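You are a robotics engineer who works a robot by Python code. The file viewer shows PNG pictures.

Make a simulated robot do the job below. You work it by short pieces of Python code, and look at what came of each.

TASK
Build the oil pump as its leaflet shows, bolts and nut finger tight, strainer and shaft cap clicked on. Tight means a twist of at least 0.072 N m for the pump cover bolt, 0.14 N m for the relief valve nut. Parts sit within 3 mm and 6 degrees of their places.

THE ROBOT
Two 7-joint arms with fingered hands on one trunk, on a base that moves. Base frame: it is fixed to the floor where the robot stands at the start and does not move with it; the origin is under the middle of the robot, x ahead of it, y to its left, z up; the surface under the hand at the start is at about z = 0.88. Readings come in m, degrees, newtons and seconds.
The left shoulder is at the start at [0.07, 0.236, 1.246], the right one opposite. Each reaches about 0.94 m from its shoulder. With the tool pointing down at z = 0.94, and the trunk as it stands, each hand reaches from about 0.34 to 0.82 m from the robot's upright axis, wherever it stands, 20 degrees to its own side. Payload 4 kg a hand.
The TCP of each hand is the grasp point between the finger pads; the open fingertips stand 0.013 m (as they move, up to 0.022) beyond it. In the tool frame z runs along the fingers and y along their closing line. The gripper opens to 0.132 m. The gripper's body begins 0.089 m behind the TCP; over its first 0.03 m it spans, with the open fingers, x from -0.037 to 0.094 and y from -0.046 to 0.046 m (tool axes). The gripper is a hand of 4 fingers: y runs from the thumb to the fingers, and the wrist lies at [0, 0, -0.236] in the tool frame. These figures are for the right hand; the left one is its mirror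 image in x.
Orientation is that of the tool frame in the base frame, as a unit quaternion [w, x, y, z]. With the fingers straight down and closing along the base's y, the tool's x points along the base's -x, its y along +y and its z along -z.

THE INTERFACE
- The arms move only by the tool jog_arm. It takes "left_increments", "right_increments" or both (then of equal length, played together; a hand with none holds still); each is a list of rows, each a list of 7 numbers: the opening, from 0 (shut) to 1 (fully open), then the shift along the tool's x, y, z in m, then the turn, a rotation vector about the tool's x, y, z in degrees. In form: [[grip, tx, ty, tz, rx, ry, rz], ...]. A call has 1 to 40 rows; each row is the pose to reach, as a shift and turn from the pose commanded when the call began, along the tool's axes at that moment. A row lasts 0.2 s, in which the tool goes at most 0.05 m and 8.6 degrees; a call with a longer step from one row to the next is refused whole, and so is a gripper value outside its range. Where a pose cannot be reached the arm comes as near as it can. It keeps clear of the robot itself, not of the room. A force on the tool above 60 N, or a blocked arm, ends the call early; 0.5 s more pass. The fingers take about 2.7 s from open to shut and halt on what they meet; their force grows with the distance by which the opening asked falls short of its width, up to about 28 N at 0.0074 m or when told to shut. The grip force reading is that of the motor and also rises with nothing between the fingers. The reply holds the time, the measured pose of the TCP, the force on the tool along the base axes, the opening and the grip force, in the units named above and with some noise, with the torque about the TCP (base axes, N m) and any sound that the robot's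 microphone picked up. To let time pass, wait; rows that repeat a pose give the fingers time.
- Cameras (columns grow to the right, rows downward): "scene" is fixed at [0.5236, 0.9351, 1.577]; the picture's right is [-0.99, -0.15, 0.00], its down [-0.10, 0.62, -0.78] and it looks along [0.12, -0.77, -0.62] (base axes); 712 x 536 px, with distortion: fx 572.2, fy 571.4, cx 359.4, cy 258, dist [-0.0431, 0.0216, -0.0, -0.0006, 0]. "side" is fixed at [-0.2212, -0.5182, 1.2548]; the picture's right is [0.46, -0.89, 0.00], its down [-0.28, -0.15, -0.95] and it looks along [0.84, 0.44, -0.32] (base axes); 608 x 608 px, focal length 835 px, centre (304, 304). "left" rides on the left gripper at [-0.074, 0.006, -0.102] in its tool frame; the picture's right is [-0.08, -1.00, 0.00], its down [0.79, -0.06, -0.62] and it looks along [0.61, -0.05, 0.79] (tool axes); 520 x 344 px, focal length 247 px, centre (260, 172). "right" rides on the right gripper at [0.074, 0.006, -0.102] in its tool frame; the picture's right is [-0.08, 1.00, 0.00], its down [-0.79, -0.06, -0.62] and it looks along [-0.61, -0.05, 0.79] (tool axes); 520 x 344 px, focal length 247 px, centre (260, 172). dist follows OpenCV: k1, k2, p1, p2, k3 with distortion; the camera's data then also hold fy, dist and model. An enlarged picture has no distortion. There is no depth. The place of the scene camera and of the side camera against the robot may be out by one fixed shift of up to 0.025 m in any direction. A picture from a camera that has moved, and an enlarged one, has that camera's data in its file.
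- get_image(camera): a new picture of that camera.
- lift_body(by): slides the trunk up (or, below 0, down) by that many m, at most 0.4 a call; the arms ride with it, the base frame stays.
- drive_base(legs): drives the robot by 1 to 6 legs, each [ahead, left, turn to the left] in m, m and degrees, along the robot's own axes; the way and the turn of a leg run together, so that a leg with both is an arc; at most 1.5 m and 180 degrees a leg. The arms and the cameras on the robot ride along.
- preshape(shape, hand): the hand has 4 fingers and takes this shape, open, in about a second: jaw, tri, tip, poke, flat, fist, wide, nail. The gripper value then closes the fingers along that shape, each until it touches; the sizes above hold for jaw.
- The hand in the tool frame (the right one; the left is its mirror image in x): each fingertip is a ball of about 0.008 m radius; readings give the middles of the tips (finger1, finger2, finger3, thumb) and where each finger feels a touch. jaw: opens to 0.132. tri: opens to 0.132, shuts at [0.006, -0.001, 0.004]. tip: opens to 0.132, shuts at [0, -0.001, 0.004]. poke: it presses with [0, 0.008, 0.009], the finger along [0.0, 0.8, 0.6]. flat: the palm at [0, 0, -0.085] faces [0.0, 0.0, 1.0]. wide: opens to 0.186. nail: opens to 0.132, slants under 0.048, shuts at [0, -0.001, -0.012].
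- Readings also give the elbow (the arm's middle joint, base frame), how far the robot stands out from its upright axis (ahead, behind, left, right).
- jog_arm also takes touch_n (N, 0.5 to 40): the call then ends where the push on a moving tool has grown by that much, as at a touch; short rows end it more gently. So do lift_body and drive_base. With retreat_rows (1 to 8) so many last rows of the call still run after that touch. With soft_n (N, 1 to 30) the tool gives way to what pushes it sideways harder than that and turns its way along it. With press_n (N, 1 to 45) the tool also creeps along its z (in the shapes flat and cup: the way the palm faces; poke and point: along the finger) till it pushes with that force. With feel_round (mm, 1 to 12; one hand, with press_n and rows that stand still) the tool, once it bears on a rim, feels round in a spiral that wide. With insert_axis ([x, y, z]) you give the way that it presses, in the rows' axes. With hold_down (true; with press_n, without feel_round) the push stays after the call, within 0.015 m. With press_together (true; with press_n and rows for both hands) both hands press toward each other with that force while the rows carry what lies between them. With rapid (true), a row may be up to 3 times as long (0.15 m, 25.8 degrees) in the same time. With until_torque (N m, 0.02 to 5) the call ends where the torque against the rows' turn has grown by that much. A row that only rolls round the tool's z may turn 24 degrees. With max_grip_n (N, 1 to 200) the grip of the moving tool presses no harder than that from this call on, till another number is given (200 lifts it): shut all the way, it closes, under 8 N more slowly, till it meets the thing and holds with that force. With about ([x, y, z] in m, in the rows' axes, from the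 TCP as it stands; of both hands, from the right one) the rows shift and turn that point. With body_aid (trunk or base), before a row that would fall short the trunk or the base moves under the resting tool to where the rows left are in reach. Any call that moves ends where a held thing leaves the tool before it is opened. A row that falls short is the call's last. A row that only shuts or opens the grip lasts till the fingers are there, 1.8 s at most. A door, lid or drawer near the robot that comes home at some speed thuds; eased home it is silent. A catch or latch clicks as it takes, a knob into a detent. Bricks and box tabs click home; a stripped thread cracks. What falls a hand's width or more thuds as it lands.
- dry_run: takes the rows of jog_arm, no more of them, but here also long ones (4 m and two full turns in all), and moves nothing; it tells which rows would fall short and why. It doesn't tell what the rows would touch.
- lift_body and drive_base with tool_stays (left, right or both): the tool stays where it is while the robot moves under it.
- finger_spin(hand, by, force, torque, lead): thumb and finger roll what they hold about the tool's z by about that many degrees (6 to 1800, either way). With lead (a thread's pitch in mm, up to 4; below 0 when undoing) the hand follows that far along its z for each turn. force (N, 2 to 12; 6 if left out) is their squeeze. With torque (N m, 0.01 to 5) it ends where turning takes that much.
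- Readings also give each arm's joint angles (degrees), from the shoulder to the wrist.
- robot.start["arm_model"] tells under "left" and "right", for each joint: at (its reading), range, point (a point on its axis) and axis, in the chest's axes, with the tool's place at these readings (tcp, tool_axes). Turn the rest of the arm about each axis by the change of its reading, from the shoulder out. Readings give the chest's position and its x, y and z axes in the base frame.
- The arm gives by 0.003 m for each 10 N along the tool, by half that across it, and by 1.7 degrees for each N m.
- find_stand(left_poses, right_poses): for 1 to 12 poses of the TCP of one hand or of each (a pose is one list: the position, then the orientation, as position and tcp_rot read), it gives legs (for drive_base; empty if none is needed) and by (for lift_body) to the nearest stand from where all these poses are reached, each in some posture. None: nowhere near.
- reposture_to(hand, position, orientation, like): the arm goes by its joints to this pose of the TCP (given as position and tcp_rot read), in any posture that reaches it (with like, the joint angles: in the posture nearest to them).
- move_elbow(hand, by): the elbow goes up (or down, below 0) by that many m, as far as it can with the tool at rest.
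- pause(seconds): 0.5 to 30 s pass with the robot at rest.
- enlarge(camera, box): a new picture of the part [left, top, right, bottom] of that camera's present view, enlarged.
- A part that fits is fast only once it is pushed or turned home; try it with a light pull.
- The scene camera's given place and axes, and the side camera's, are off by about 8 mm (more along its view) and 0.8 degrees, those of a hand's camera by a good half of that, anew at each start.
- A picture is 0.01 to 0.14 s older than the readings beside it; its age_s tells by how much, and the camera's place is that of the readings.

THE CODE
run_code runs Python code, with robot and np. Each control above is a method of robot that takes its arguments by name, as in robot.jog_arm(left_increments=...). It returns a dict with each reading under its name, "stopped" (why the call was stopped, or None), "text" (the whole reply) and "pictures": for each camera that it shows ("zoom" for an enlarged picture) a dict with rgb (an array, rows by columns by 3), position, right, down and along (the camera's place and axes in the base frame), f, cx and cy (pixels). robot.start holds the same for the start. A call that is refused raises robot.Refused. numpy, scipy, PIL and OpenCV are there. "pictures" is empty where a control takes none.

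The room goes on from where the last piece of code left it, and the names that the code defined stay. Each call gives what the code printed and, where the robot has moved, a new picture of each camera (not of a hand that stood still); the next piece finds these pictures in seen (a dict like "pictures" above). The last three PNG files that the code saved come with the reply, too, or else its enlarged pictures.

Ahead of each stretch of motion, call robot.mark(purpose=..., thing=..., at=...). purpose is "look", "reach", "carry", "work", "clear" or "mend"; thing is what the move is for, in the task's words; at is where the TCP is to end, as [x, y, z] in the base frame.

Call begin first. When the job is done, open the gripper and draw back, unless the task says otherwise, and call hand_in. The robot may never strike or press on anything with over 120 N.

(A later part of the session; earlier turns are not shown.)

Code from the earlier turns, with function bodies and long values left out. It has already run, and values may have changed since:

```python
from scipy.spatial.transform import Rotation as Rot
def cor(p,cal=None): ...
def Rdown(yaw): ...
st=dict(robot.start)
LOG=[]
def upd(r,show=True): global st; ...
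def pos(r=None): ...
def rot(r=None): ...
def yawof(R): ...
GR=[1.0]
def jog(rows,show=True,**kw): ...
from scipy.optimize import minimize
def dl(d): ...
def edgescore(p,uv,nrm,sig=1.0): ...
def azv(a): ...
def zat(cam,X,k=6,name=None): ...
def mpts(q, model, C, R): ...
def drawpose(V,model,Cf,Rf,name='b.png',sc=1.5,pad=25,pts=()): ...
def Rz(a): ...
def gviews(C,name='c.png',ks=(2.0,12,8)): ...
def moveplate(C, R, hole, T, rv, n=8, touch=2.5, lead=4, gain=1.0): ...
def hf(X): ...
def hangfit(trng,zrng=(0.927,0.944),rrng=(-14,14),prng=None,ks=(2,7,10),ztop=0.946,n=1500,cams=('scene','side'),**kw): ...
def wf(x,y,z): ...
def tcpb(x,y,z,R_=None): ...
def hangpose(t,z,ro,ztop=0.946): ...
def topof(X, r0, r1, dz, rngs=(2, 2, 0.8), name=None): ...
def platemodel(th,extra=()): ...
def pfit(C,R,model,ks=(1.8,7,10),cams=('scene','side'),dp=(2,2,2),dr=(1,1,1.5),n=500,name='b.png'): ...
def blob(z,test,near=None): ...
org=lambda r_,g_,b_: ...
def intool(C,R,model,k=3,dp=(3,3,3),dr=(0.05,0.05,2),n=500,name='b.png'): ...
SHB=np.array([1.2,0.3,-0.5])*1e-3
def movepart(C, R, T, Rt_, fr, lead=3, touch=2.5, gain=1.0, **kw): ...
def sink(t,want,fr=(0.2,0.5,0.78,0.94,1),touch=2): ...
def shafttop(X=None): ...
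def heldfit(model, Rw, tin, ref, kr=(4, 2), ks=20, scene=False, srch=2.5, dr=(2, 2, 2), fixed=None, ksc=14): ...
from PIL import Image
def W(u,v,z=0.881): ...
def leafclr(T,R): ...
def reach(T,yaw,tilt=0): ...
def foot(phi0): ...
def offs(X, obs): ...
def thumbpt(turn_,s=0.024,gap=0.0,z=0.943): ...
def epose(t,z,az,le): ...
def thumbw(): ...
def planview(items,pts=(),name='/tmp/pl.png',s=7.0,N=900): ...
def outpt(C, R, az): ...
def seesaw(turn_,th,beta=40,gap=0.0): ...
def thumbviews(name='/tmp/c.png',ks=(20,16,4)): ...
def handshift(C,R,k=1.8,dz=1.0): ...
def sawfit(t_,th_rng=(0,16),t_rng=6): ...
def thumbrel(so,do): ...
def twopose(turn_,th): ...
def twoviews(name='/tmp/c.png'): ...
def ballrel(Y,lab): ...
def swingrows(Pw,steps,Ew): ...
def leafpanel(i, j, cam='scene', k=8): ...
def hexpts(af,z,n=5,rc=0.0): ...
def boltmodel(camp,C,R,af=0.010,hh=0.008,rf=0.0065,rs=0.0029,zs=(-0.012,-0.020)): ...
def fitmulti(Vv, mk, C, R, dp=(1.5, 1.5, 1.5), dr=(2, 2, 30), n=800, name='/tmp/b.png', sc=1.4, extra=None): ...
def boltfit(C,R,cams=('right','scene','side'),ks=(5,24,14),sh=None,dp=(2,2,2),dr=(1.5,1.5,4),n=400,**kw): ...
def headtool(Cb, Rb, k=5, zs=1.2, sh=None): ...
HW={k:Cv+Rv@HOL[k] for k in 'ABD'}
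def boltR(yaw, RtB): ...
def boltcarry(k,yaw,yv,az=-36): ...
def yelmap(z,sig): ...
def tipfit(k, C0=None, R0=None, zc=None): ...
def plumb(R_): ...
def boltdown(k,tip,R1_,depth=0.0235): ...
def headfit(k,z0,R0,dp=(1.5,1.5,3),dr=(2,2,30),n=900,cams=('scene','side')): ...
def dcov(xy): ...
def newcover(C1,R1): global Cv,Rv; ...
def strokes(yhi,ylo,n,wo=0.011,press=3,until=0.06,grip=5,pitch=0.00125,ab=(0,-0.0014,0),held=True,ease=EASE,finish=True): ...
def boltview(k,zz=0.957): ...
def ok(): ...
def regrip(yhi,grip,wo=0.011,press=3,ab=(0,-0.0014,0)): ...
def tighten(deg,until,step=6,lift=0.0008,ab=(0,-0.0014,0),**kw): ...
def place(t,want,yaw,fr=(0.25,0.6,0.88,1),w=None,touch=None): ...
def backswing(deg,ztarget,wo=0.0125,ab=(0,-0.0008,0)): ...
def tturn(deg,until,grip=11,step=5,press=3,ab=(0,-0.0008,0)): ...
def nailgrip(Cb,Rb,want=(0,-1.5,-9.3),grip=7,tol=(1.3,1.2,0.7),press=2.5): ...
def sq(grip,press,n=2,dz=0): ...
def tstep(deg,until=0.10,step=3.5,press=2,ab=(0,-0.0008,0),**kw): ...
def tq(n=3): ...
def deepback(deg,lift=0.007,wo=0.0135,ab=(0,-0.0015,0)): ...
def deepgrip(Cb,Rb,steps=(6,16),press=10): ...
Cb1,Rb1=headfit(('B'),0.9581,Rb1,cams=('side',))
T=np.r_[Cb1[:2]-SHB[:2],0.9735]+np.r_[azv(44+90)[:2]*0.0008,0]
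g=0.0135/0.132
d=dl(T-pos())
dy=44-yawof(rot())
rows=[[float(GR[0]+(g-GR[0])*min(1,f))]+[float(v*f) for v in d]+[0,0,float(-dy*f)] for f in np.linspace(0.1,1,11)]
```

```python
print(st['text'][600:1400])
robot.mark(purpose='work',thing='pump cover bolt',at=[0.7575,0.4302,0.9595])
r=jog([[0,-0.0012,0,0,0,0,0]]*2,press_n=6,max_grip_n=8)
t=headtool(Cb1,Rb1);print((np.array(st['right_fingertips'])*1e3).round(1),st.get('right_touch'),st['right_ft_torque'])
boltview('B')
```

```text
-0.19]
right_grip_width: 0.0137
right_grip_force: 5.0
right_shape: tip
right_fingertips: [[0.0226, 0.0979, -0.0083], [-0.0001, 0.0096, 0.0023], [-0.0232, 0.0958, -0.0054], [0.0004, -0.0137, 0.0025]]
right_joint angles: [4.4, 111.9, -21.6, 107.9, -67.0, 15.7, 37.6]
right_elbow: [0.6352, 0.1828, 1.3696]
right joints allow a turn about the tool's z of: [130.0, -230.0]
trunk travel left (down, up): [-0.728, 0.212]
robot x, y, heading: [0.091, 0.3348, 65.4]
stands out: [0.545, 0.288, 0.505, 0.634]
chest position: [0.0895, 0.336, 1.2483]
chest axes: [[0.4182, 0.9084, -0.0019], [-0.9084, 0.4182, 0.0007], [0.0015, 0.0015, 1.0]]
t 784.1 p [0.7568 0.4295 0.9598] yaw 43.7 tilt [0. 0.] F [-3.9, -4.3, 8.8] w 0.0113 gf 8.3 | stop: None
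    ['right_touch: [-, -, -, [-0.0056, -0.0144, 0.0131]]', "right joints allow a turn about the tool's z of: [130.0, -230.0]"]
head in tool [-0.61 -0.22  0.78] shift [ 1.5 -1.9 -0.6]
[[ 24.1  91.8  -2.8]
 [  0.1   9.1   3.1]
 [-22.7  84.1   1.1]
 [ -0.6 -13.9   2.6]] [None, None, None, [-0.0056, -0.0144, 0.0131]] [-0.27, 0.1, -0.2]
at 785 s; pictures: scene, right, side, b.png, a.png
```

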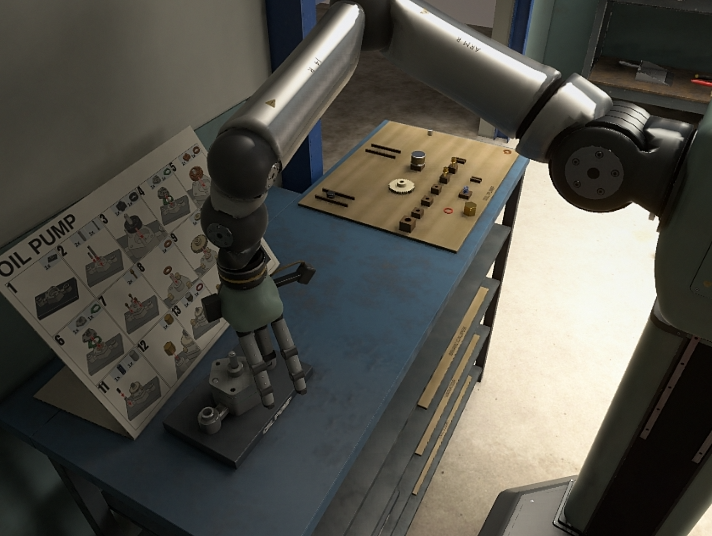

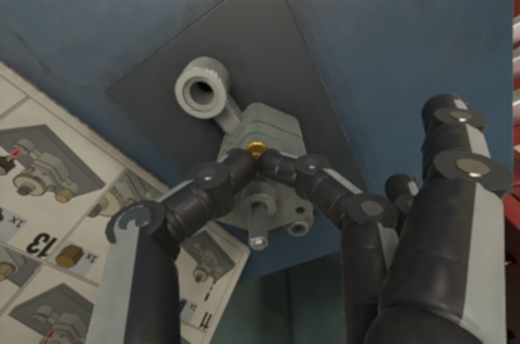

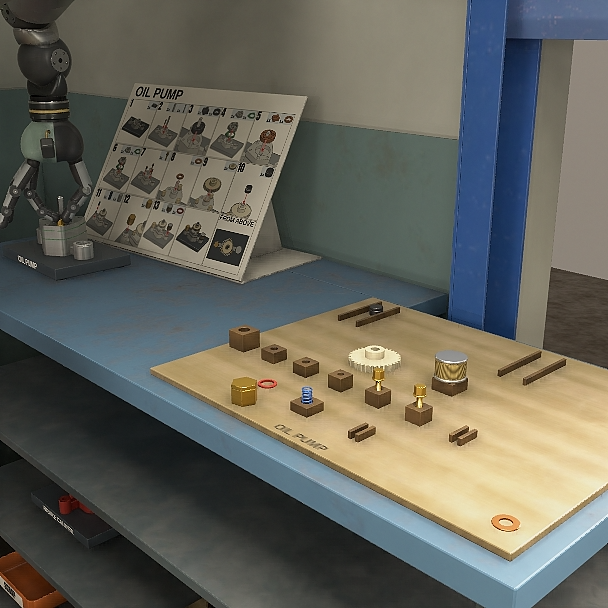

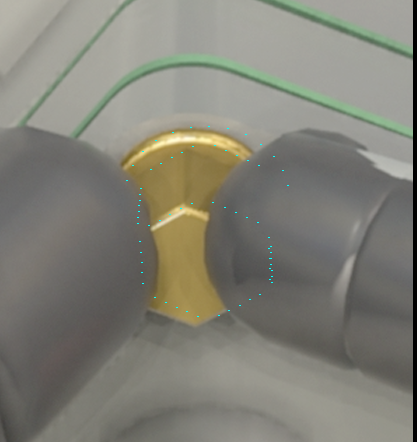

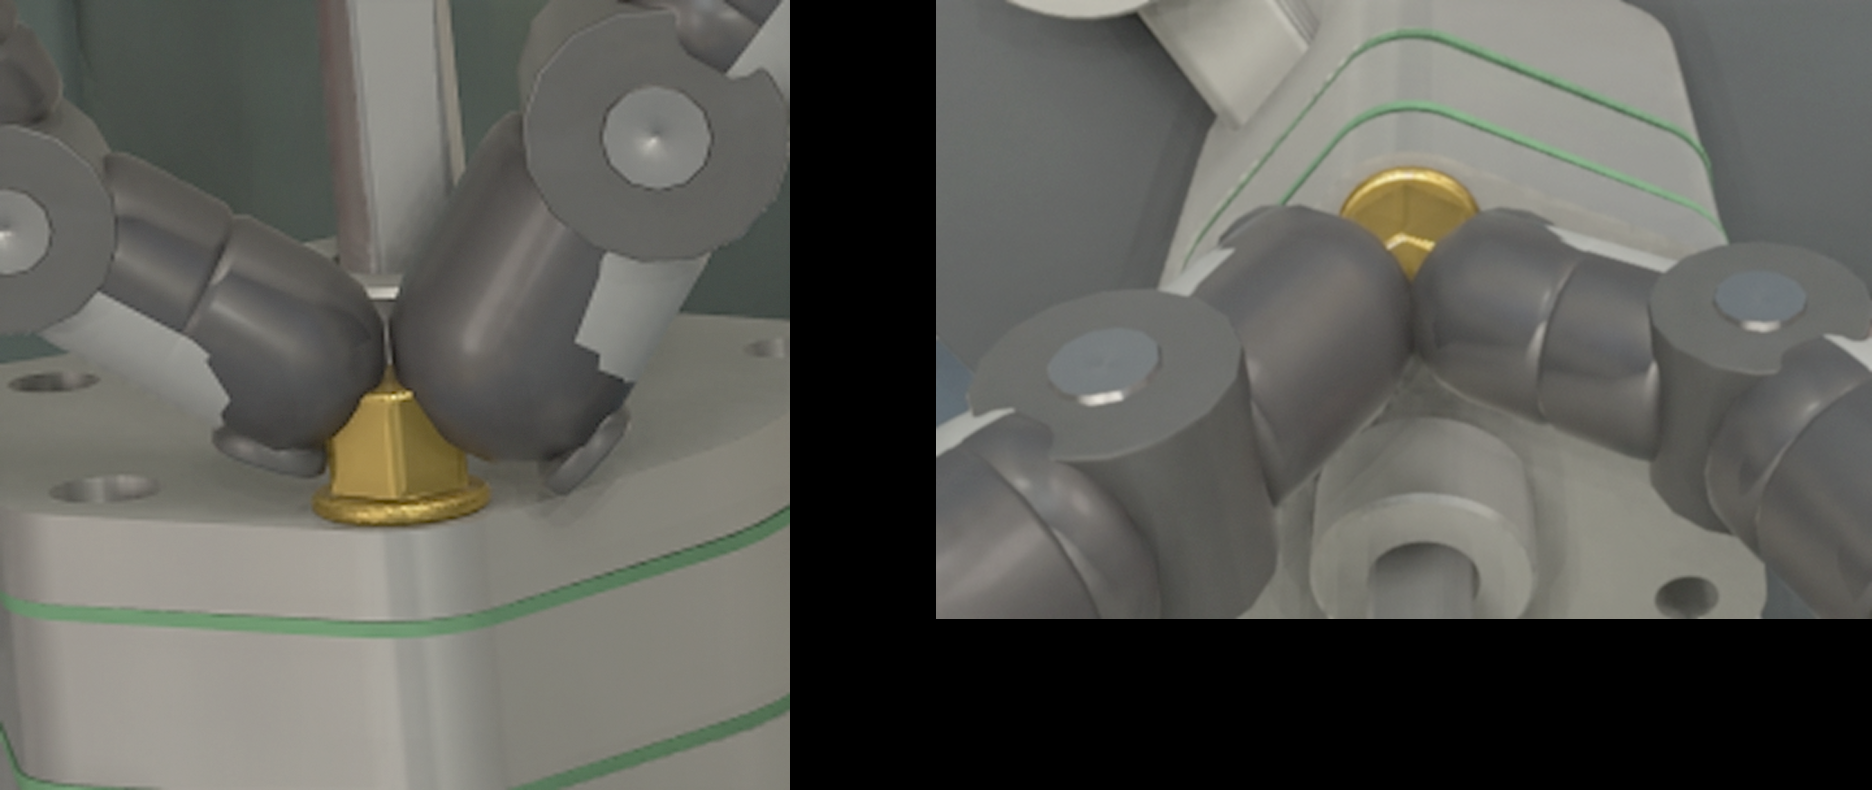

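```python
r=upd(robot.pause(seconds=0.5));print((np.array(st['right_fingertips'])*1e3).round(1),st.get('right_touch'),st['right_ft_torque'])
t=headtool(Cb1,Rb1)
for l in LOG[-75:]:
    try:
        tp=np.array(l['right_fingertips'])*1e3
        print(l['time_s'],l['right_shape'],'z',l['right_position'][2],'yaw',round(yawof(rot(l)),0),'w',l['right_grip_width'],'gf',l['right_grip_force'],'F',l['right_ft_force'],'tz',l['right_ft_torque'][2],tp[1].round(0),tp[3].round(0),[None if c is None else (np.array(c)*1e3).round(0).tolist() for c in (l.get('right_touch') or [None]*4)][1::2])
    except Exception as e: print(e)
```

```text
2 gf 0.0 F [0.4, 0.3, -0.4] tz -0.01 [ -0.  17. -11.] [ -0. -19. -12.] [None, None]
687.6 nail z 0.953 yaw 44.0 w 0.0 gf 11.6 F [1.7, 0.1, 4.2] tz -0.02 [ -0.   2. -13.] [  0.  -6. -16.] [None, None]
689.6 nail z 0.9478 yaw 44.0 w 0.0146 gf 0.1 F [-0.5, -0.4, 0.0] tz 0.02 [ -0.  16. -10.] [  1. -18. -12.] [None, None]
690.2 nail z 0.9491 yaw 44.0 w 0.0146 gf 0.1 F [0.4, -0.1, -0.2] tz 0.0 [ -0.  16. -10.] [  1. -18. -12.] [None, None]
692.5 nail z 0.9455 yaw 44.0 w 0.0025 gf 7.0 F [-2.5, 1.0, -0.2] tz -0.03 [ -0.   6. -12.] [ -1. -11. -13.] [[0.0, 4.0, -11.0], [1.0, -6.0, -14.0]]
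694.2 nail z 0.9537 yaw 44.0 w 0.0118 gf 0.1 F [-0.4, 0.2, -0.3] tz -0.01 [ -1.  14. -11.] [  0. -16. -12.] [None, None]
695.1 nail z 0.9512 yaw 44.0 w 0.0118 gf 0.1 F [0.5, -0.3, -0.3] tz 0.01 [ -1.  14. -11.] [  0. -16. -12.] [None, None]
697.0 nail z 0.9504 yaw 44.0 w 0.0046 gf 7.1 F [-1.8, 2.0, 2.0] tz 0.0 [  0.  10. -10.] [  0. -12. -13.] [[-0.0, 5.0, -2.0], [1.0, -4.0, -6.0]]
699.0 nail z 0.9502 yaw 18.0 w 0.0038 gf 11.0 F [-2.2, 1.3, 1.4] tz 0.0 [  0.  10. -11.] [  1. -12. -13.] [[0.0, 4.0, -3.0], [1.0, -5.0, -4.0]]
700.8 nail z 0.9489 yaw -13.0 w 0.004 gf 11.1 F [-2.3, 1.3, 3.4] tz 0.02 [  0.  10. -11.] [  1. -12. -13.] [[-0.0, 5.0, -4.0], [1.0, -5.0, -4.0]]
703.0 nail z 0.9513 yaw 47.0 w 0.0125 gf 0.1 F [0.9, 0.0, 0.3] tz 0.02 [  0.  13. -11.] [  0. -16. -12.] [None, None]
704.7 nail z 0.9522 yaw 47.0 w 0.0057 gf 4.8 F [-2.3, 2.1, 2.7] tz 0.0 [ -0.  11. -11.] [  0. -11. -13.] [[0.0, 5.0, -4.0], [-0.0, -5.0, -4.0]]
706.8 nail z 0.9539 yaw 22.0 w 0.0 gf 11.6 F [0.9, -3.6, 4.5] tz 0.03 [  0.   4. -12.] [  0.  -8. -14.] [None, None]
709.8 nail z 0.9495 yaw 86.0 w 0.0144 gf 0.1 F [0.2, 0.0, 0.4] tz 0.03 [  0.  15. -11.] [ -0. -17. -13.] [None, None]
711.9 nail z 0.9529 yaw 86.0 w 0.0002 gf 6.8 F [2.5, 0.3, 2.5] tz 0.0 [  0.   3. -13.] [  1. -10. -14.] [None, None]
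714.0 nail z 0.9517 yaw 86.0 w 0.013 gf 0.1 F [0.3, 0.4, -0.3] tz -0.02 [  0.  14. -12.] [ -0. -16. -13.] [None, None]
715.5 nail z 0.9534 yaw 86.0 w 0.004 gf 5.4 F [-1.1, -0.6, 9.5] tz -0.01 [ -0.   9. -12.] [  0. -12. -13.] [[1.0, 4.0, -5.0], [2.0, -6.0, -3.0]]
717.3 nail z 0.9517 yaw 71.0 w 0.001 gf 7.3 F [4.0, -1.9, 6.0] tz 0.0 [  0.   3. -14.] [  0. -12. -12.] [None, None]
720.0 nail z 0.9471 yaw 87.0 w 0.0138 gf 0.0 F [0.0, -0.5, 0.4] tz 0.03 [ -0.  15. -11.] [ -0. -16. -14.] [None, None]
720.6 nail z 0.9486 yaw 87.0 w 0.0138 gf 0.0 F [0.5, -0.6, 0.6] tz 0.01 [ -0.  15. -11.] [ -0. -16. -14.] [None, None]
721.3 nail z 0.9498 yaw 87.0 w 0.0138 gf 0.1 F [0.6, -0.4, -0.4] tz 0.01 [ -0.  15. -11.] [ -0. -16. -14.] [None, None]
722.8 nail z 0.9493 yaw 87.0 w 0.0017 gf 16.3 F [0.9, -0.3, 5.4] tz 0.02 [ -1.   2. -16.] [ -0.  -7. -17.] [None, None]
724.9 nail z 0.9492 yaw 87.0 w 0.0131 gf 0.0 F [-0.9, 0.1, 0.4] tz 0.03 [  0.  15. -11.] [ -1. -16. -13.] [None, None]
726.2 nail z 0.9509 yaw 87.0 w 0.0041 gf 3.1 F [-0.6, 0.1, 4.9] tz -0.02 [ -1.   9. -11.] [  0. -13. -13.] [None, None]
726.7 nail z 0.9508 yaw 87.0 w 0.004 gf 3.1 F [-0.1, 0.2, 6.8] tz 0.02 [ -1.   9. -11.] [  0. -13. -13.] [None, None]
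727.8 nail z 0.9506 yaw 87.0 w 0.0039 gf 5.0 F [-0.7, -0.1, 8.8] tz -0.01 [ -1.   9. -11.] [  0. -13. -13.] [None, None]
728.6 nail z 0.9511 yaw 87.0 w 0.0037 gf 7.4 F [-0.8, -0.4, 6.9] tz -0.02 [  0.   8. -12.] [  0. -13. -13.] [[0.0, 4.0, -5.0], [0.0, -6.0, -5.0]]
729.5 nail z 0.951 yaw 87.0 w 0.0037 gf 9.3 F [0.6, -2.4, 8.6] tz 0.03 [  0.   8. -12.] [  0. -13. -13.] [[-1.0, 4.0, -4.0], [-0.0, -6.0, -5.0]]
730.5 nail z 0.9508 yaw 87.0 w 0.0006 gf 11.4 F [7.9, -1.0, 15.5] tz -0.01 [ -0.   2. -15.] [ -0. -10. -14.] [None, None]
731.5 nail z 0.9515 yaw 87.0 w 0.0115 gf 0.1 F [0.2, 0.4, 0.1] tz 0.0 [ -0.  14. -12.] [  0. -16. -13.] [None, None]
732.2 nail z 0.947 yaw 87.0 w 0.0125 gf 0.1 F [-0.3, -0.2, 1.1] tz -0.02 [ -0.  14. -12.] [ -1. -16. -12.] [None, None]
733.1 nail z 0.9469 yaw 87.0 w 0.0068 gf 2.7 F [0.8, 1.2, 0.3] tz 0.01 [  0.  10. -11.] [  0. -14. -12.] [[-0.0, 4.0, -11.0], [-0.0, -6.0, -11.0]]
734.0 nail z 0.9459 yaw 87.0 w 0.0057 gf 5.5 F [-0.2, 0.2, 0.9] tz -0.02 [  0.  10. -11.] [  1. -13. -14.] [[0.0, 5.0, -11.0], [-1.0, -5.0, -11.0]]
734.8 nail z 0.9455 yaw 87.0 w 0.0056 gf 8.2 F [0.9, 2.3, 2.7] tz 0.01 [  0.  10. -11.] [  1. -13. -14.] [[-0.0, 4.0, -10.0], [0.0, -6.0, -12.0]]
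735.4 nail z 0.9454 yaw 87.0 w 0.0056 gf 12.0 F [0.6, 1.8, 2.9] tz -0.01 [  0.  10. -11.] [  0. -12. -13.] [[0.0, 5.0, -9.0], [-0.0, -6.0, -12.0]]
736.5 nail z 0.9495 yaw 77.0 w 0.0034 gf 11.5 F [3.4, -1.5, 11.5] tz -0.01 [ -0.   2. -18.] [  0. -10. -15.] [[0.0, 0.0, -11.0], None]
737.8 nail z 0.9478 yaw 77.0 w 0.0155 gf 0.1 F [-0.3, -0.2, -0.2] tz 0.01 [ -0.  19. -10.] [  0. -17. -13.] [None, None]
739.4 nail z 0.9482 yaw 77.0 w 0.0101 gf 0.0 F [-0.4, 1.0, -0.1] tz -0.01 [  1.  13. -11.] [  0. -14. -12.] [None, None]
740.7 nail z 0.9436 yaw 77.0 w 0.0121 gf 0.2 F [0.3, -0.4, 6.3] tz 0.01 [  1.  12. -12.] [ -0. -13. -14.] [None, None]
741.9 nail z 0.9438 yaw 77.0 w 0.0054 gf 5.2 F [-0.4, -0.6, 8.8] tz -0.02 [  0.   7. -13.] [  0. -10. -15.] [None, None]
743.0 nail z 0.9405 yaw 77.0 w 0.0041 gf 9.6 F [-0.8, -0.8, 10.2] tz 0.02 [  0.   6. -14.] [  0.  -9. -16.] [None, None]
744.1 nail z 0.9405 yaw 77.0 w 0.0036 gf 16.4 F [0.0, -0.9, 10.5] tz 0.01 [  0.   6. -14.] [  0.  -9. -16.] [None, None]
749.5 nail z 0.9407 yaw 62.0 w 0.0035 gf 15.8 F [-0.4, -1.5, 9.4] tz 0.0 [  0.   6. -14.] [ -0.  -9. -15.] [[0.0, 5.0, -13.0], [1.0, -6.0, -13.0]]
756.6 nail z 0.9423 yaw 21.0 w 0.0032 gf 15.9 F [-0.4, -1.8, 8.8] tz 0.06 [ -0.   5. -14.] [  0. -10. -16.] [[-0.0, 2.0, -14.0], [0.0, -7.0, -14.0]]
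762.0 nail z 0.9424 yaw 15.0 w 0.0031 gf 16.4 F [0.5, -2.0, 9.6] tz 0.12 [ -0.   5. -14.] [  0. -10. -16.] [[-0.0, 2.0, -14.0], [0.0, -6.0, -12.0]]
762.5 nail z 0.9432 yaw 14.0 w 0.0032 gf 15.8 F [0.0, -1.6, 8.2] tz 0.05 [ -0.   5. -14.] [  0. -10. -16.] [None, None]
763.0 nail z 0.9432 yaw 14.0 w 0.0032 gf 15.8 F [-0.5, 0.1, 7.9] tz 0.08 [ -0.   5. -14.] [  0. -10. -16.] [[0.0, 4.0, -14.0], [-0.0, -6.0, -13.0]]
764.6 nail z 0.947 yaw 81.0 w 0.0112 gf 0.0 F [-0.6, -0.5, 0.2] tz 0.0 [  0.  14. -11.] [ -0. -16. -12.] [None, None]
766.1 nail z 0.9415 yaw 81.0 w 0.0075 gf 2.8 F [0.3, -0.7, 8.0] tz 0.07 [  1.   6. -14.] [  1. -11. -16.] [None, None]
767.1 nail z 0.9417 yaw 81.0 w 0.0049 gf 6.1 F [-0.8, -0.6, 8.3] tz -0.03 [  1.   6. -14.] [  1.  -9. -15.] [None, None]
768.0 nail z 0.9416 yaw 81.0 w 0.0042 gf 15.4 F [-0.1, -0.4, 9.7] tz -0.05 [ -0.   6. -14.] [  0.  -8. -15.] [None, None]
769.7 nail z 0.9418 yaw 62.0 w 0.0034 gf 16.6 F [-0.5, -1.3, 8.8] tz -0.01 [ -0.   6. -14.] [  0.  -8. -15.] [None, None]
770.4 nail z 0.9419 yaw 61.0 w 0.0035 gf 16.1 F [1.1, -1.6, 8.2] tz 0.03 [ -0.   6. -14.] [ -1.  -9. -16.] [[0.0, 6.0, -13.0], [2.0, -6.0, -14.0]]
770.9 nail z 0.9419 yaw 61.0 w 0.0035 gf 15.5 F [1.2, -1.7, 9.2] tz 0.07 [ -0.   6. -14.] [ -1.  -9. -16.] [None, None]
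773.5 nail z 0.9422 yaw 32.0 w 0.0035 gf 16.5 F [-0.2, -0.7, 6.9] tz 0.12 [ -0.   6. -14.] [ -1.  -9. -16.] [[0.0, 3.0, -14.0], [1.0, -6.0, -14.0]]
774.2 nail z 0.9406 yaw 31.0 w 0.0005 gf 15.8 F [8.7, 10.2, 4.5] tz 0.03 [  0.   4. -15.] [  0.  -6. -16.] [None, None]
774.9 nail z 0.9409 yaw 31.0 w 0.0 gf 16.1 F [13.3, 7.2, 2.0] tz 0.05 [  1.   2. -14.] [  0.  -6. -16.] [None, None]
778.0 nail z 0.9764 yaw 31.0 w 0.0199 gf 0.0 F [0.1, -0.2, -0.3] tz -0.03 [ -0.  18. -11.] [  0. -20. -13.] [None, None]
778.9 tip z 0.9761 yaw 31.0 w 0.1265 gf 0.1 F [-0.7, -0.3, -0.1] tz 0.01 [-0. 73.  5.] [ -0. -71.   5.] [None, None]
781.6 tip z 0.9721 yaw 44.0 w 0.0179 gf 0.0 F [0.6, 0.3, -1.1] tz 0.01 [ 1. 15.  5.] [  0. -20.   3.] [None, None]
783.1 tip z 0.9595 yaw 44.0 w 0.0137 gf 5.0 F [-2.3, -2.8, 6.6] tz -0.19 [-0. 10.  2.] [  0. -14.   2.] [None, None]
784.1 tip z 0.9598 yaw 44.0 w 0.0113 gf 8.3 F [-3.9, -4.3, 8.8] tz -0.2 [0. 9. 3.] [ -1. -14.   3.] [None, [-6.0, -14.0, 13.0]]
785.5 tip z 0.9638 yaw 44.0 w 0.0102 gf 7.9 F [-1.3, 1.2, 12.3] tz -0.05 [-0.  5.  2.] [ 0. -7.  0.] [None, [0.0, -7.0, 6.0]]
at 786 s; pictures: scene, side, b.png
```

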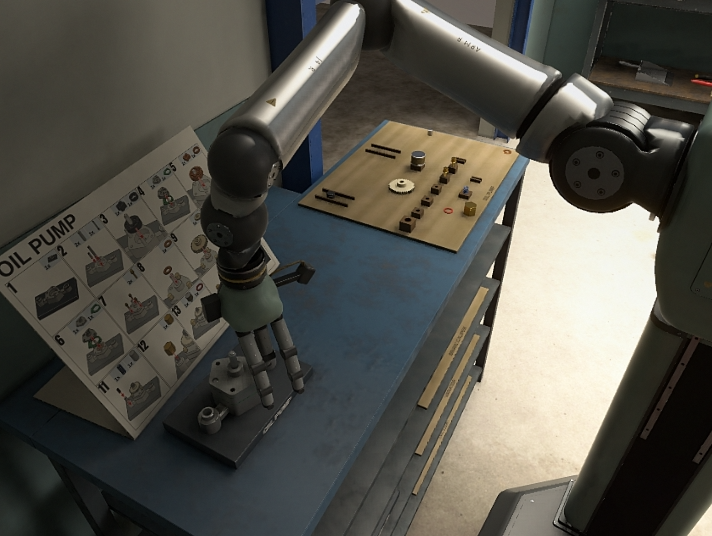

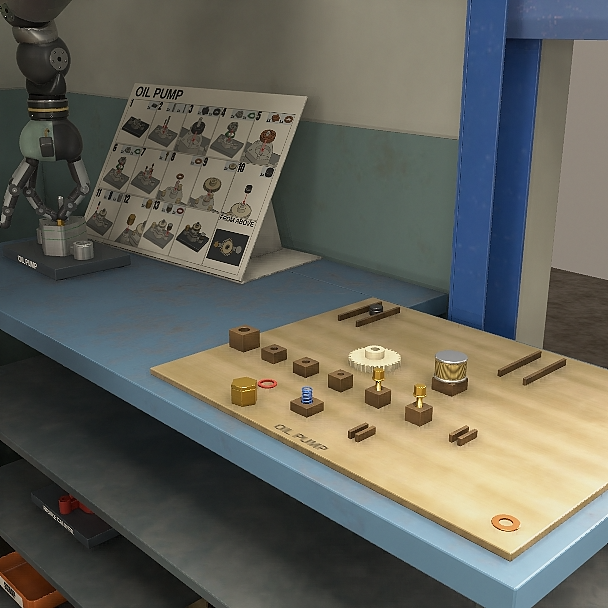

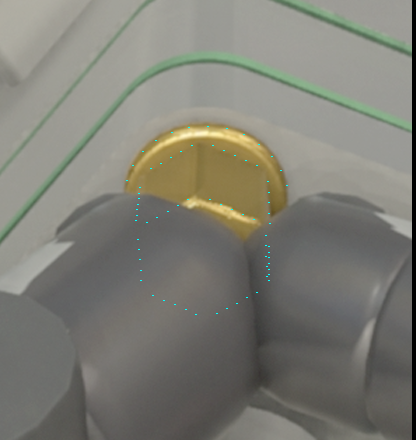

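```python
for l in LOG[-26:]:
    print(l['time_s'],round(yawof(rot(l)),0),l['stopped'],l['right_ft_torque'],[x for x in l['text'].split('\n') if not re.match(r'(left_|right_|time_s|trunk|robot x|stands|chest|right joints)',x)] if 're' in globals() else '')
fr=[l['right_ft_torque'][2] for l in LOG if abs(l['right_ft_force'][2])<0.8 and l['right_grip_force']<0.5]
print(len(fr),np.mean(fr),np.std(fr))
```

```text
739.4 77.0 None [0.0, 0.01, -0.01] 
740.7 77.0 None [-0.04, 0.02, 0.01] 
741.9 77.0 None [-0.01, -0.12, -0.02] 
743.0 77.0 None [0.02, 0.15, 0.02] 
744.1 77.0 None [0.02, 0.13, 0.01] 
749.5 62.0 None [0.06, 0.17, 0.0] 
756.6 21.0 None [0.01, 0.0, 0.06] 
762.0 15.0 None [0.05, -0.01, 0.12] 
762.5 14.0 None [0.03, -0.01, 0.05] 
763.0 14.0 None [0.05, 0.06, 0.08] 
764.6 81.0 None [-0.02, -0.02, 0.0] 
766.1 81.0 None [0.01, -0.14, 0.07] 
767.1 81.0 None [0.07, 0.12, -0.03] 
768.0 81.0 None [0.04, 0.23, -0.05] 
769.7 62.0 None [0.15, 0.3, -0.01] 
770.4 61.0 None [0.14, 0.23, 0.03] 
770.9 61.0 None [0.12, 0.21, 0.07] 
773.5 32.0 None [0.12, 0.06, 0.12] 
774.2 31.0 None [-0.18, 0.17, 0.03] 
774.9 31.0 None [0.0, 0.32, 0.05] 
778.0 31.0 None [-0.02, 0.02, -0.03] 
778.9 31.0 None [0.02, 0.02, 0.01] 
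781.6 44.0 None [-0.02, 0.01, 0.01] 
783.1 44.0 None [-0.14, 0.04, -0.19] 
784.1 44.0 None [-0.27, 0.1, -0.2] 
785.5 44.0 None [-0.06, -0.05, -0.05] 
129 0.001627906976744186 0.020864669060378087
at 786 s; pictures: none, as the robot has not moved
```

```python
robot.mark(purpose='mend',thing='pump cover bolt',at=[0.7575,0.4295,0.974])
r=jog([[0.016/0.132,0,0,-0.006,0,0,0],[0.024/0.132,0,0,-0.013,0,0,0]],max_grip_n=6)
r=upd(robot.preshape(shape='nail',hand='right'));GR[0]=min(1,st['right_grip_width']/0.132)
print((np.array(st['right_fingertips'])*1e3).round(1))
Cb1,Rb1=headfit('B',0.9581,Rb1,cams=('side',))
t=headtool(Cb1,Rb1)
```

```text
t 787.7 p [0.7577 0.4295 0.9706] yaw 43.9 tilt [0.02 0.26] F [-0.5, 0.8, 0.5] w 0.0217 gf 0.0 | stop: None
    ["right joints allow a turn about the tool's z of: [130.0, -230.0]"]
t 788.6 p [0.7578 0.4294 0.9707] yaw 43.9 tilt [0.02 0.26] F [-0.1, 1.0, -0.4] w 0.1318 gf 0.1 | stop: None
[[ 22.8 101.7 -12.4]
 [  0.4  72.7   6.2]
 [-23.2 100.9 -11. ]
 [ -0.4 -71.6   4.2]]
at [-0.18 -0.32  9.42] lean 3.4 toward -125 turn 13.6
head in tool [ 0.07 -0.55 12.06] shift [ 1.9 -0.3 -0.6]
at 789 s; pictures: scene, right, side, b.png
```

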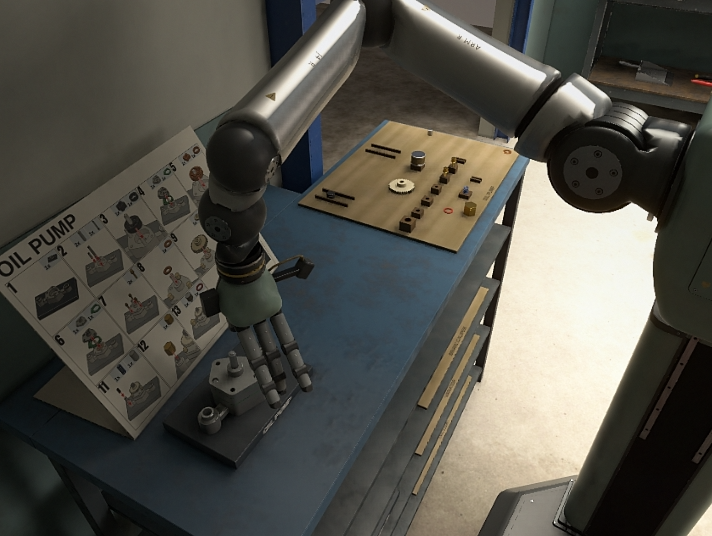

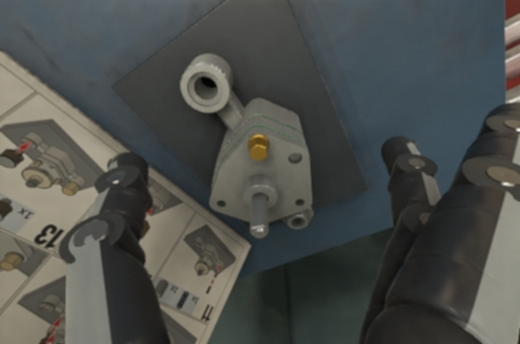

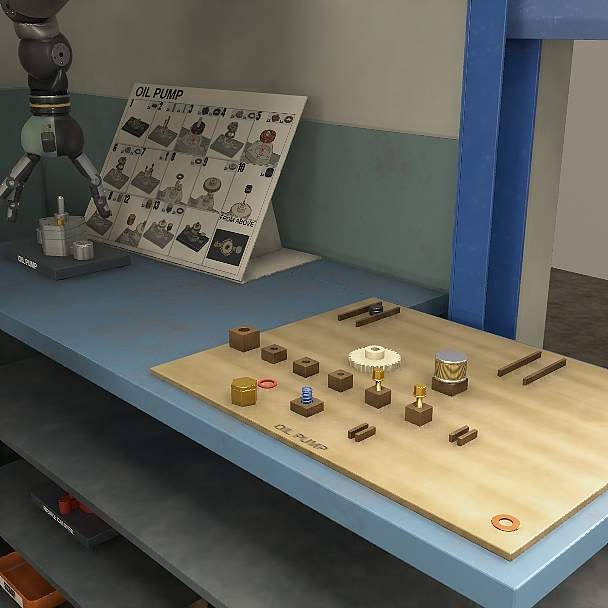

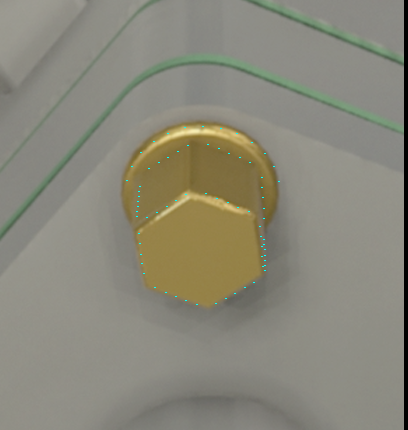

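```python
def headang(Cb,k=5,zs=1.2,lean_=None,sh=None,span=3.2):
    # head's top (tool frame) and the hand yaw (mod 60) that squares the pinch to its flats
    C0=Cb-(SHB if sh is None else sh);z=zat('right',C0-[0,0,0.004],k);q=cor(z)
    def f(x,sig):
        Cx=C0+x[:3]*1e-3;R=Rz(x[3]*5);return -edgescore(z,*mpts(q,boltmodel(q['position'],Cx,R,zs=None),Cx,R),sig).mean()*(1-0.03*(x[2]/zs)**2)
    g=np.arange(-span,span+.1,0.64)
    cs=sorted(([i,j,0,a] for i in g for j in g for a in (0,3,6,9)),key=lambda x:f(np.array(x),3))[:4];best=None
    for c in cs:
        o=minimize(f,np.array(c,float),args=(1.5,),method='Nelder-Mead',options=dict(initial_simplex=np.array(c)+np.vstack([np.zeros(4),np.diag([.3,.3,.3,1])]),xatol=0.01))
        if best is None or o.fun<best.fun: best=o
    o=best;C1=C0+o.x[:3]*1e-3;R=Rz(o.x[3]*5);drawpose({'right':z},boltmodel(q['position'],C1,R,zs=None),C1,R,'/tmp/b.png',1.4,pad=90)
    t=rot().T@(C1-pos());al=(o.x[3]*5+30)%60;y=yawof(rot())
    print('head in tool',(t*1e3).round(2),'shift',((Cb-C1)*1e3).round(1),'aligned yaw mod60 %.1f'%al,'lag %.1f'%((al-y+30)%60-30),'score %.2f'%-o.fun);return t,al,R
t,al,Rb1=headang(Cb1)
```

```text
head in tool [ 0.4  -0.65 11.62] shift [ 2.1  0.  -1. ] aligned yaw mod60 48.0 lag 4.1 score 0.32
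at 789 s; pictures: b.png
```

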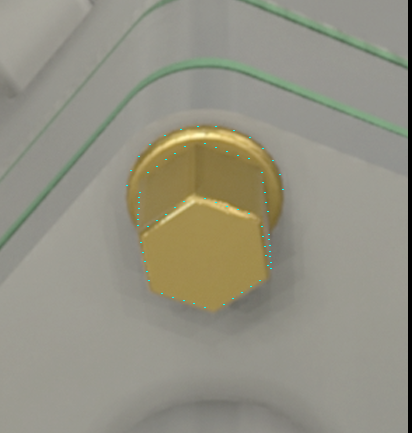

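```python
def naildown(t,yaw,want=(0,-1.4,-10.5),w=0.0108):
    Ch_=pos()+rot()@t;R1=Rdown(yaw);T=Ch_-R1@np.array(want)*1e-3;rv=np.degrees(Rot.from_matrix(rot().T@R1).as_rotvec());d=T-pos();g=w/0.132
    n=int(np.ceil((GR[0]-g)*0.132/0.0098))+2;fz=[0]*(n-5)+[0.12,0.4,0.7,0.92,1];rows=[]
    for i in range(1,n+1):
        f=min(1,i/(n-4));rows.append([float(max(g,GR[0]-i*0.0105/0.132))]+dl(np.r_[d[:2]*f,d[2]*fz[i-1]])+[float(v) for v in rv*f])
    return jog(rows)
robot.mark(purpose='reach',thing='pump cover bolt',at=[0.758,0.4295,0.9475])
naildown(np.array([0.2,-0.6,11.9])*1e-3,48)
t,al,Rb1=headang(Cb1);print((np.array(st['right_fingertips'])*1e3).round(1))
```

```text
t 792.1 p [0.7564 0.431  0.948 ] yaw 47.8 tilt [-0.15  0.06] F [0.7, -0.2, -0.3] w 0.0119 gf 0.1 | stop: None
    ["right joints allow a turn about the tool's z of: [140.0, -220.0]"]
head in tool [  0.24  -2.45 -11.13] shift [ 1.9 -0.4 -1.1] aligned yaw mod60 41.0 lag -6.8 score 0.33
[[ 22.6 102.9 -12.2]
 [ -0.3  11.2 -11.8]
 [-23.3 100.  -10. ]
 [  0.3 -16.6 -12.6]]
at 792 s; pictures: scene, right, side, b.png
```

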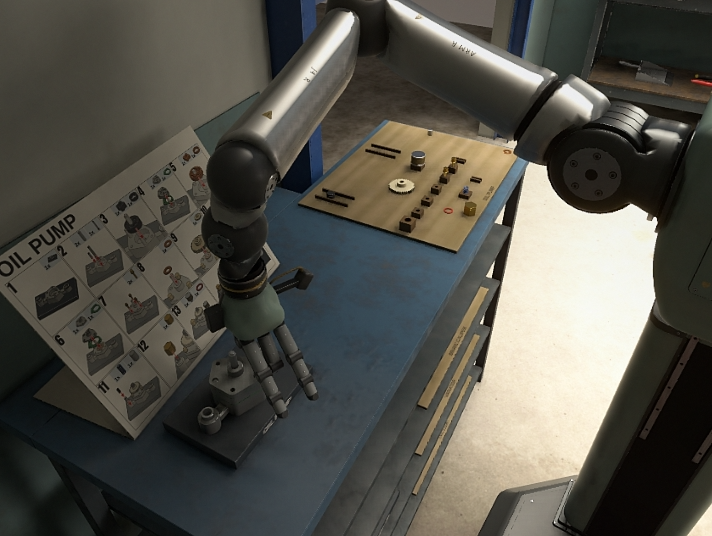

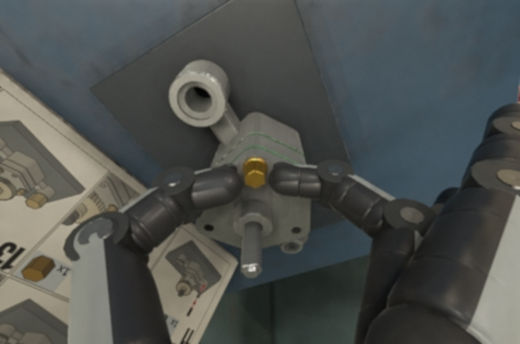

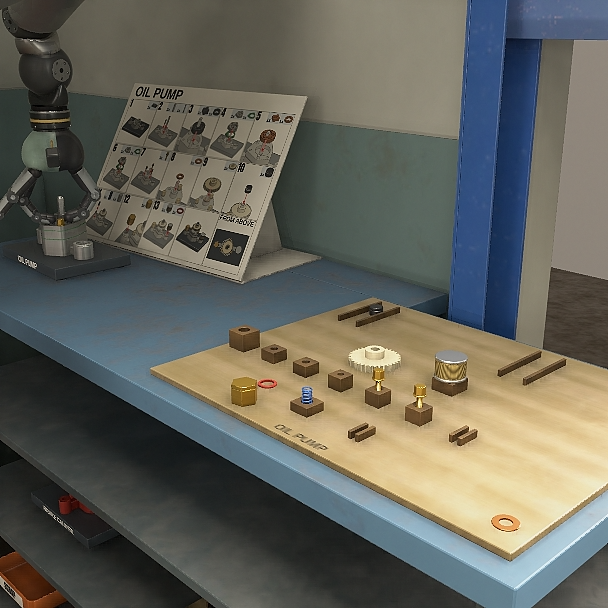

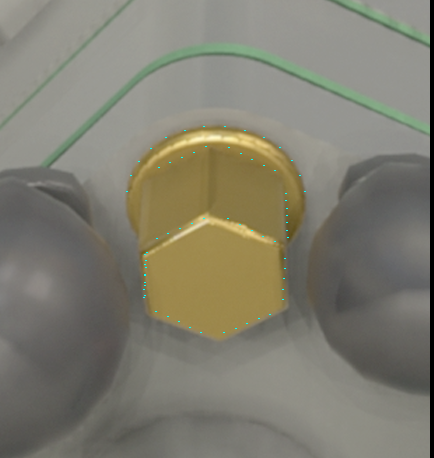

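```python
import cv2
def hexang(t,k=5,af=10.,show=True,cam='right'):
    # angle of a hexagon's top from its edges, seen in the hand camera and rectified to its plane
    C=pos()+rot()@t;z=zat(cam,C-[0,0,0.003],k);q=cor(z);N=int(af*1.0*24);s=1e-3/24*1.0
    u=(np.arange(2*N)-N+0.5)*s;X,Y=np.meshgrid(u,-u);Pw=C+np.stack([X,Y,0*X],-1);D=Pw-np.array(q['position'])
    zz=D@np.array(q['along']);mx=(q['f']*(D@np.array(q['right']))/zz+q['cx']).astype('f4');my=(q['f']*(D@np.array(q['down']))/zz+q['cy']).astype('f4')
    im=cv2.remap(z['rgb'],mx,my,cv2.INTER_LINEAR).astype('f4');g=cv2.GaussianBlur(im[...,0]-im[...,2],(0,0),3);l=cv2.GaussianBlur(im.mean(2),(0,0),3)
    G=[np.gradient(a) for a in (g,l)];best=None
    def sc(x):
        tot=0
        for j in range(6):
            n=azv(x[2]+60*j)[:2];e=np.array([-n[1],n[0]]);p=x[:2]+n*(af/2-0.1)+np.linspace(-0.23*af,0.23*af,15)[:,None]*e
            ix=(N-0.5+p[:,0]*24).astype('f4')[None];iy=(N-0.5-p[:,1]*24).astype('f4')[None];v=0
            for gy,gx in G: v=v+np.abs(cv2.remap(gx,ix,iy,1)*n[0]-cv2.remap(gy,ix,iy,1)*n[1])
            tot+=np.sqrt(v).mean()
        return -tot
    cs=sorted(([i,j,a] for i in np.arange(-1.2,1.3,0.3) for j in np.arange(-1.2,1.3,0.3) for a in range(0,60,4)),key=lambda x:sc(np.array(x)))[:3]
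    o=min((minimize(sc,np.array(c,float),method='Nelder-Mead',options=dict(initial_simplex=np.array(c)+np.vstack([np.zeros(3),np.diag([.15,.15,2])]))) for c in cs),key=lambda o:o.fun)
    im8=np.ascontiguousarray(im.astype('u1'))
    for j in range(6):
        p=o.x[:2]+azv(o.x[2]+30+60*j)[:2]*af/np.sqrt(3);cv2.circle(im8,(int(N+p[0]*24),int(N-p[1]*24)),2,(255,0,0),-1)
    Image.fromarray(im8).save('/tmp/b.png');al=(o.x[2]+30)%60;t2=rot().T@(C+np.r_[o.x[:2]*1e-3,0]-pos())
    print('aligned yaw mod60 %.1f lag %.1f'%(al,(al-yawof(rot())+30)%60-30),'tool',(t2*1e3).round(2));return al,t2
from PIL import Image
al,t2=hexang(t)
```

```text
aligned yaw mod60 48.8 lag 1.0 tool [  0.    -2.35 -11.13]
at 792 s; pictures: b.png
```

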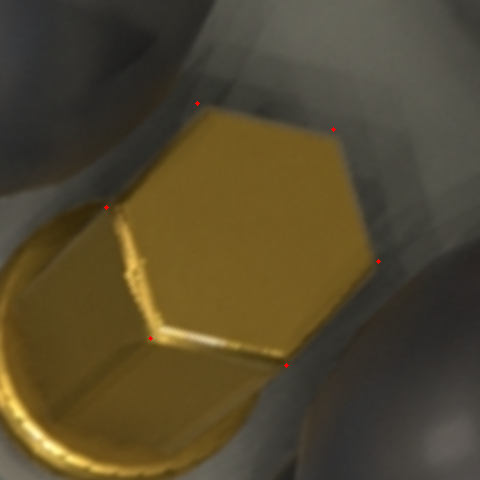

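```python
robot.mark(purpose='work',thing='pump cover bolt',at=[0.757,0.4303,0.9415])
TP=lambda:(np.array(st['right_fingertips'])[[1,3]]*1e3).round(1).tolist()
r=jog([[GR[0],0,-0.0006,z,0,0,0] for z in (0.002,0.004,0.005,0.005)],press_n=10);print(TP(),st['right_ft_torque'])
t=headtool(Cb1,Rb1)
if abs(t[0])<0.0012 and abs(t[1]+0.0015)<0.0016 and t[2]<-0.0135:
    sq(6,10,2)
    t=headtool(Cb1,Rb1)
boltview('B')
```

```text
t 793.4 p [0.7557 0.431  0.9422] yaw 47.9 tilt [0.01 0.26] F [-1.7, -0.6, 7.5] w 0.0103 gf 2.8 | stop: None
    ["right joints allow a turn about the tool's z of: [140.0, -220.0]"]
[[-0.3, 9.2, -14.4], [0.2, -11.8, -14.9]] [0.11, -0.02, 0.01]
head in tool [  0.55  -3.35 -16.31] shift [ 2.2  0.5 -0.4]
at 793 s; pictures: scene, right, side, b.png, a.png
```

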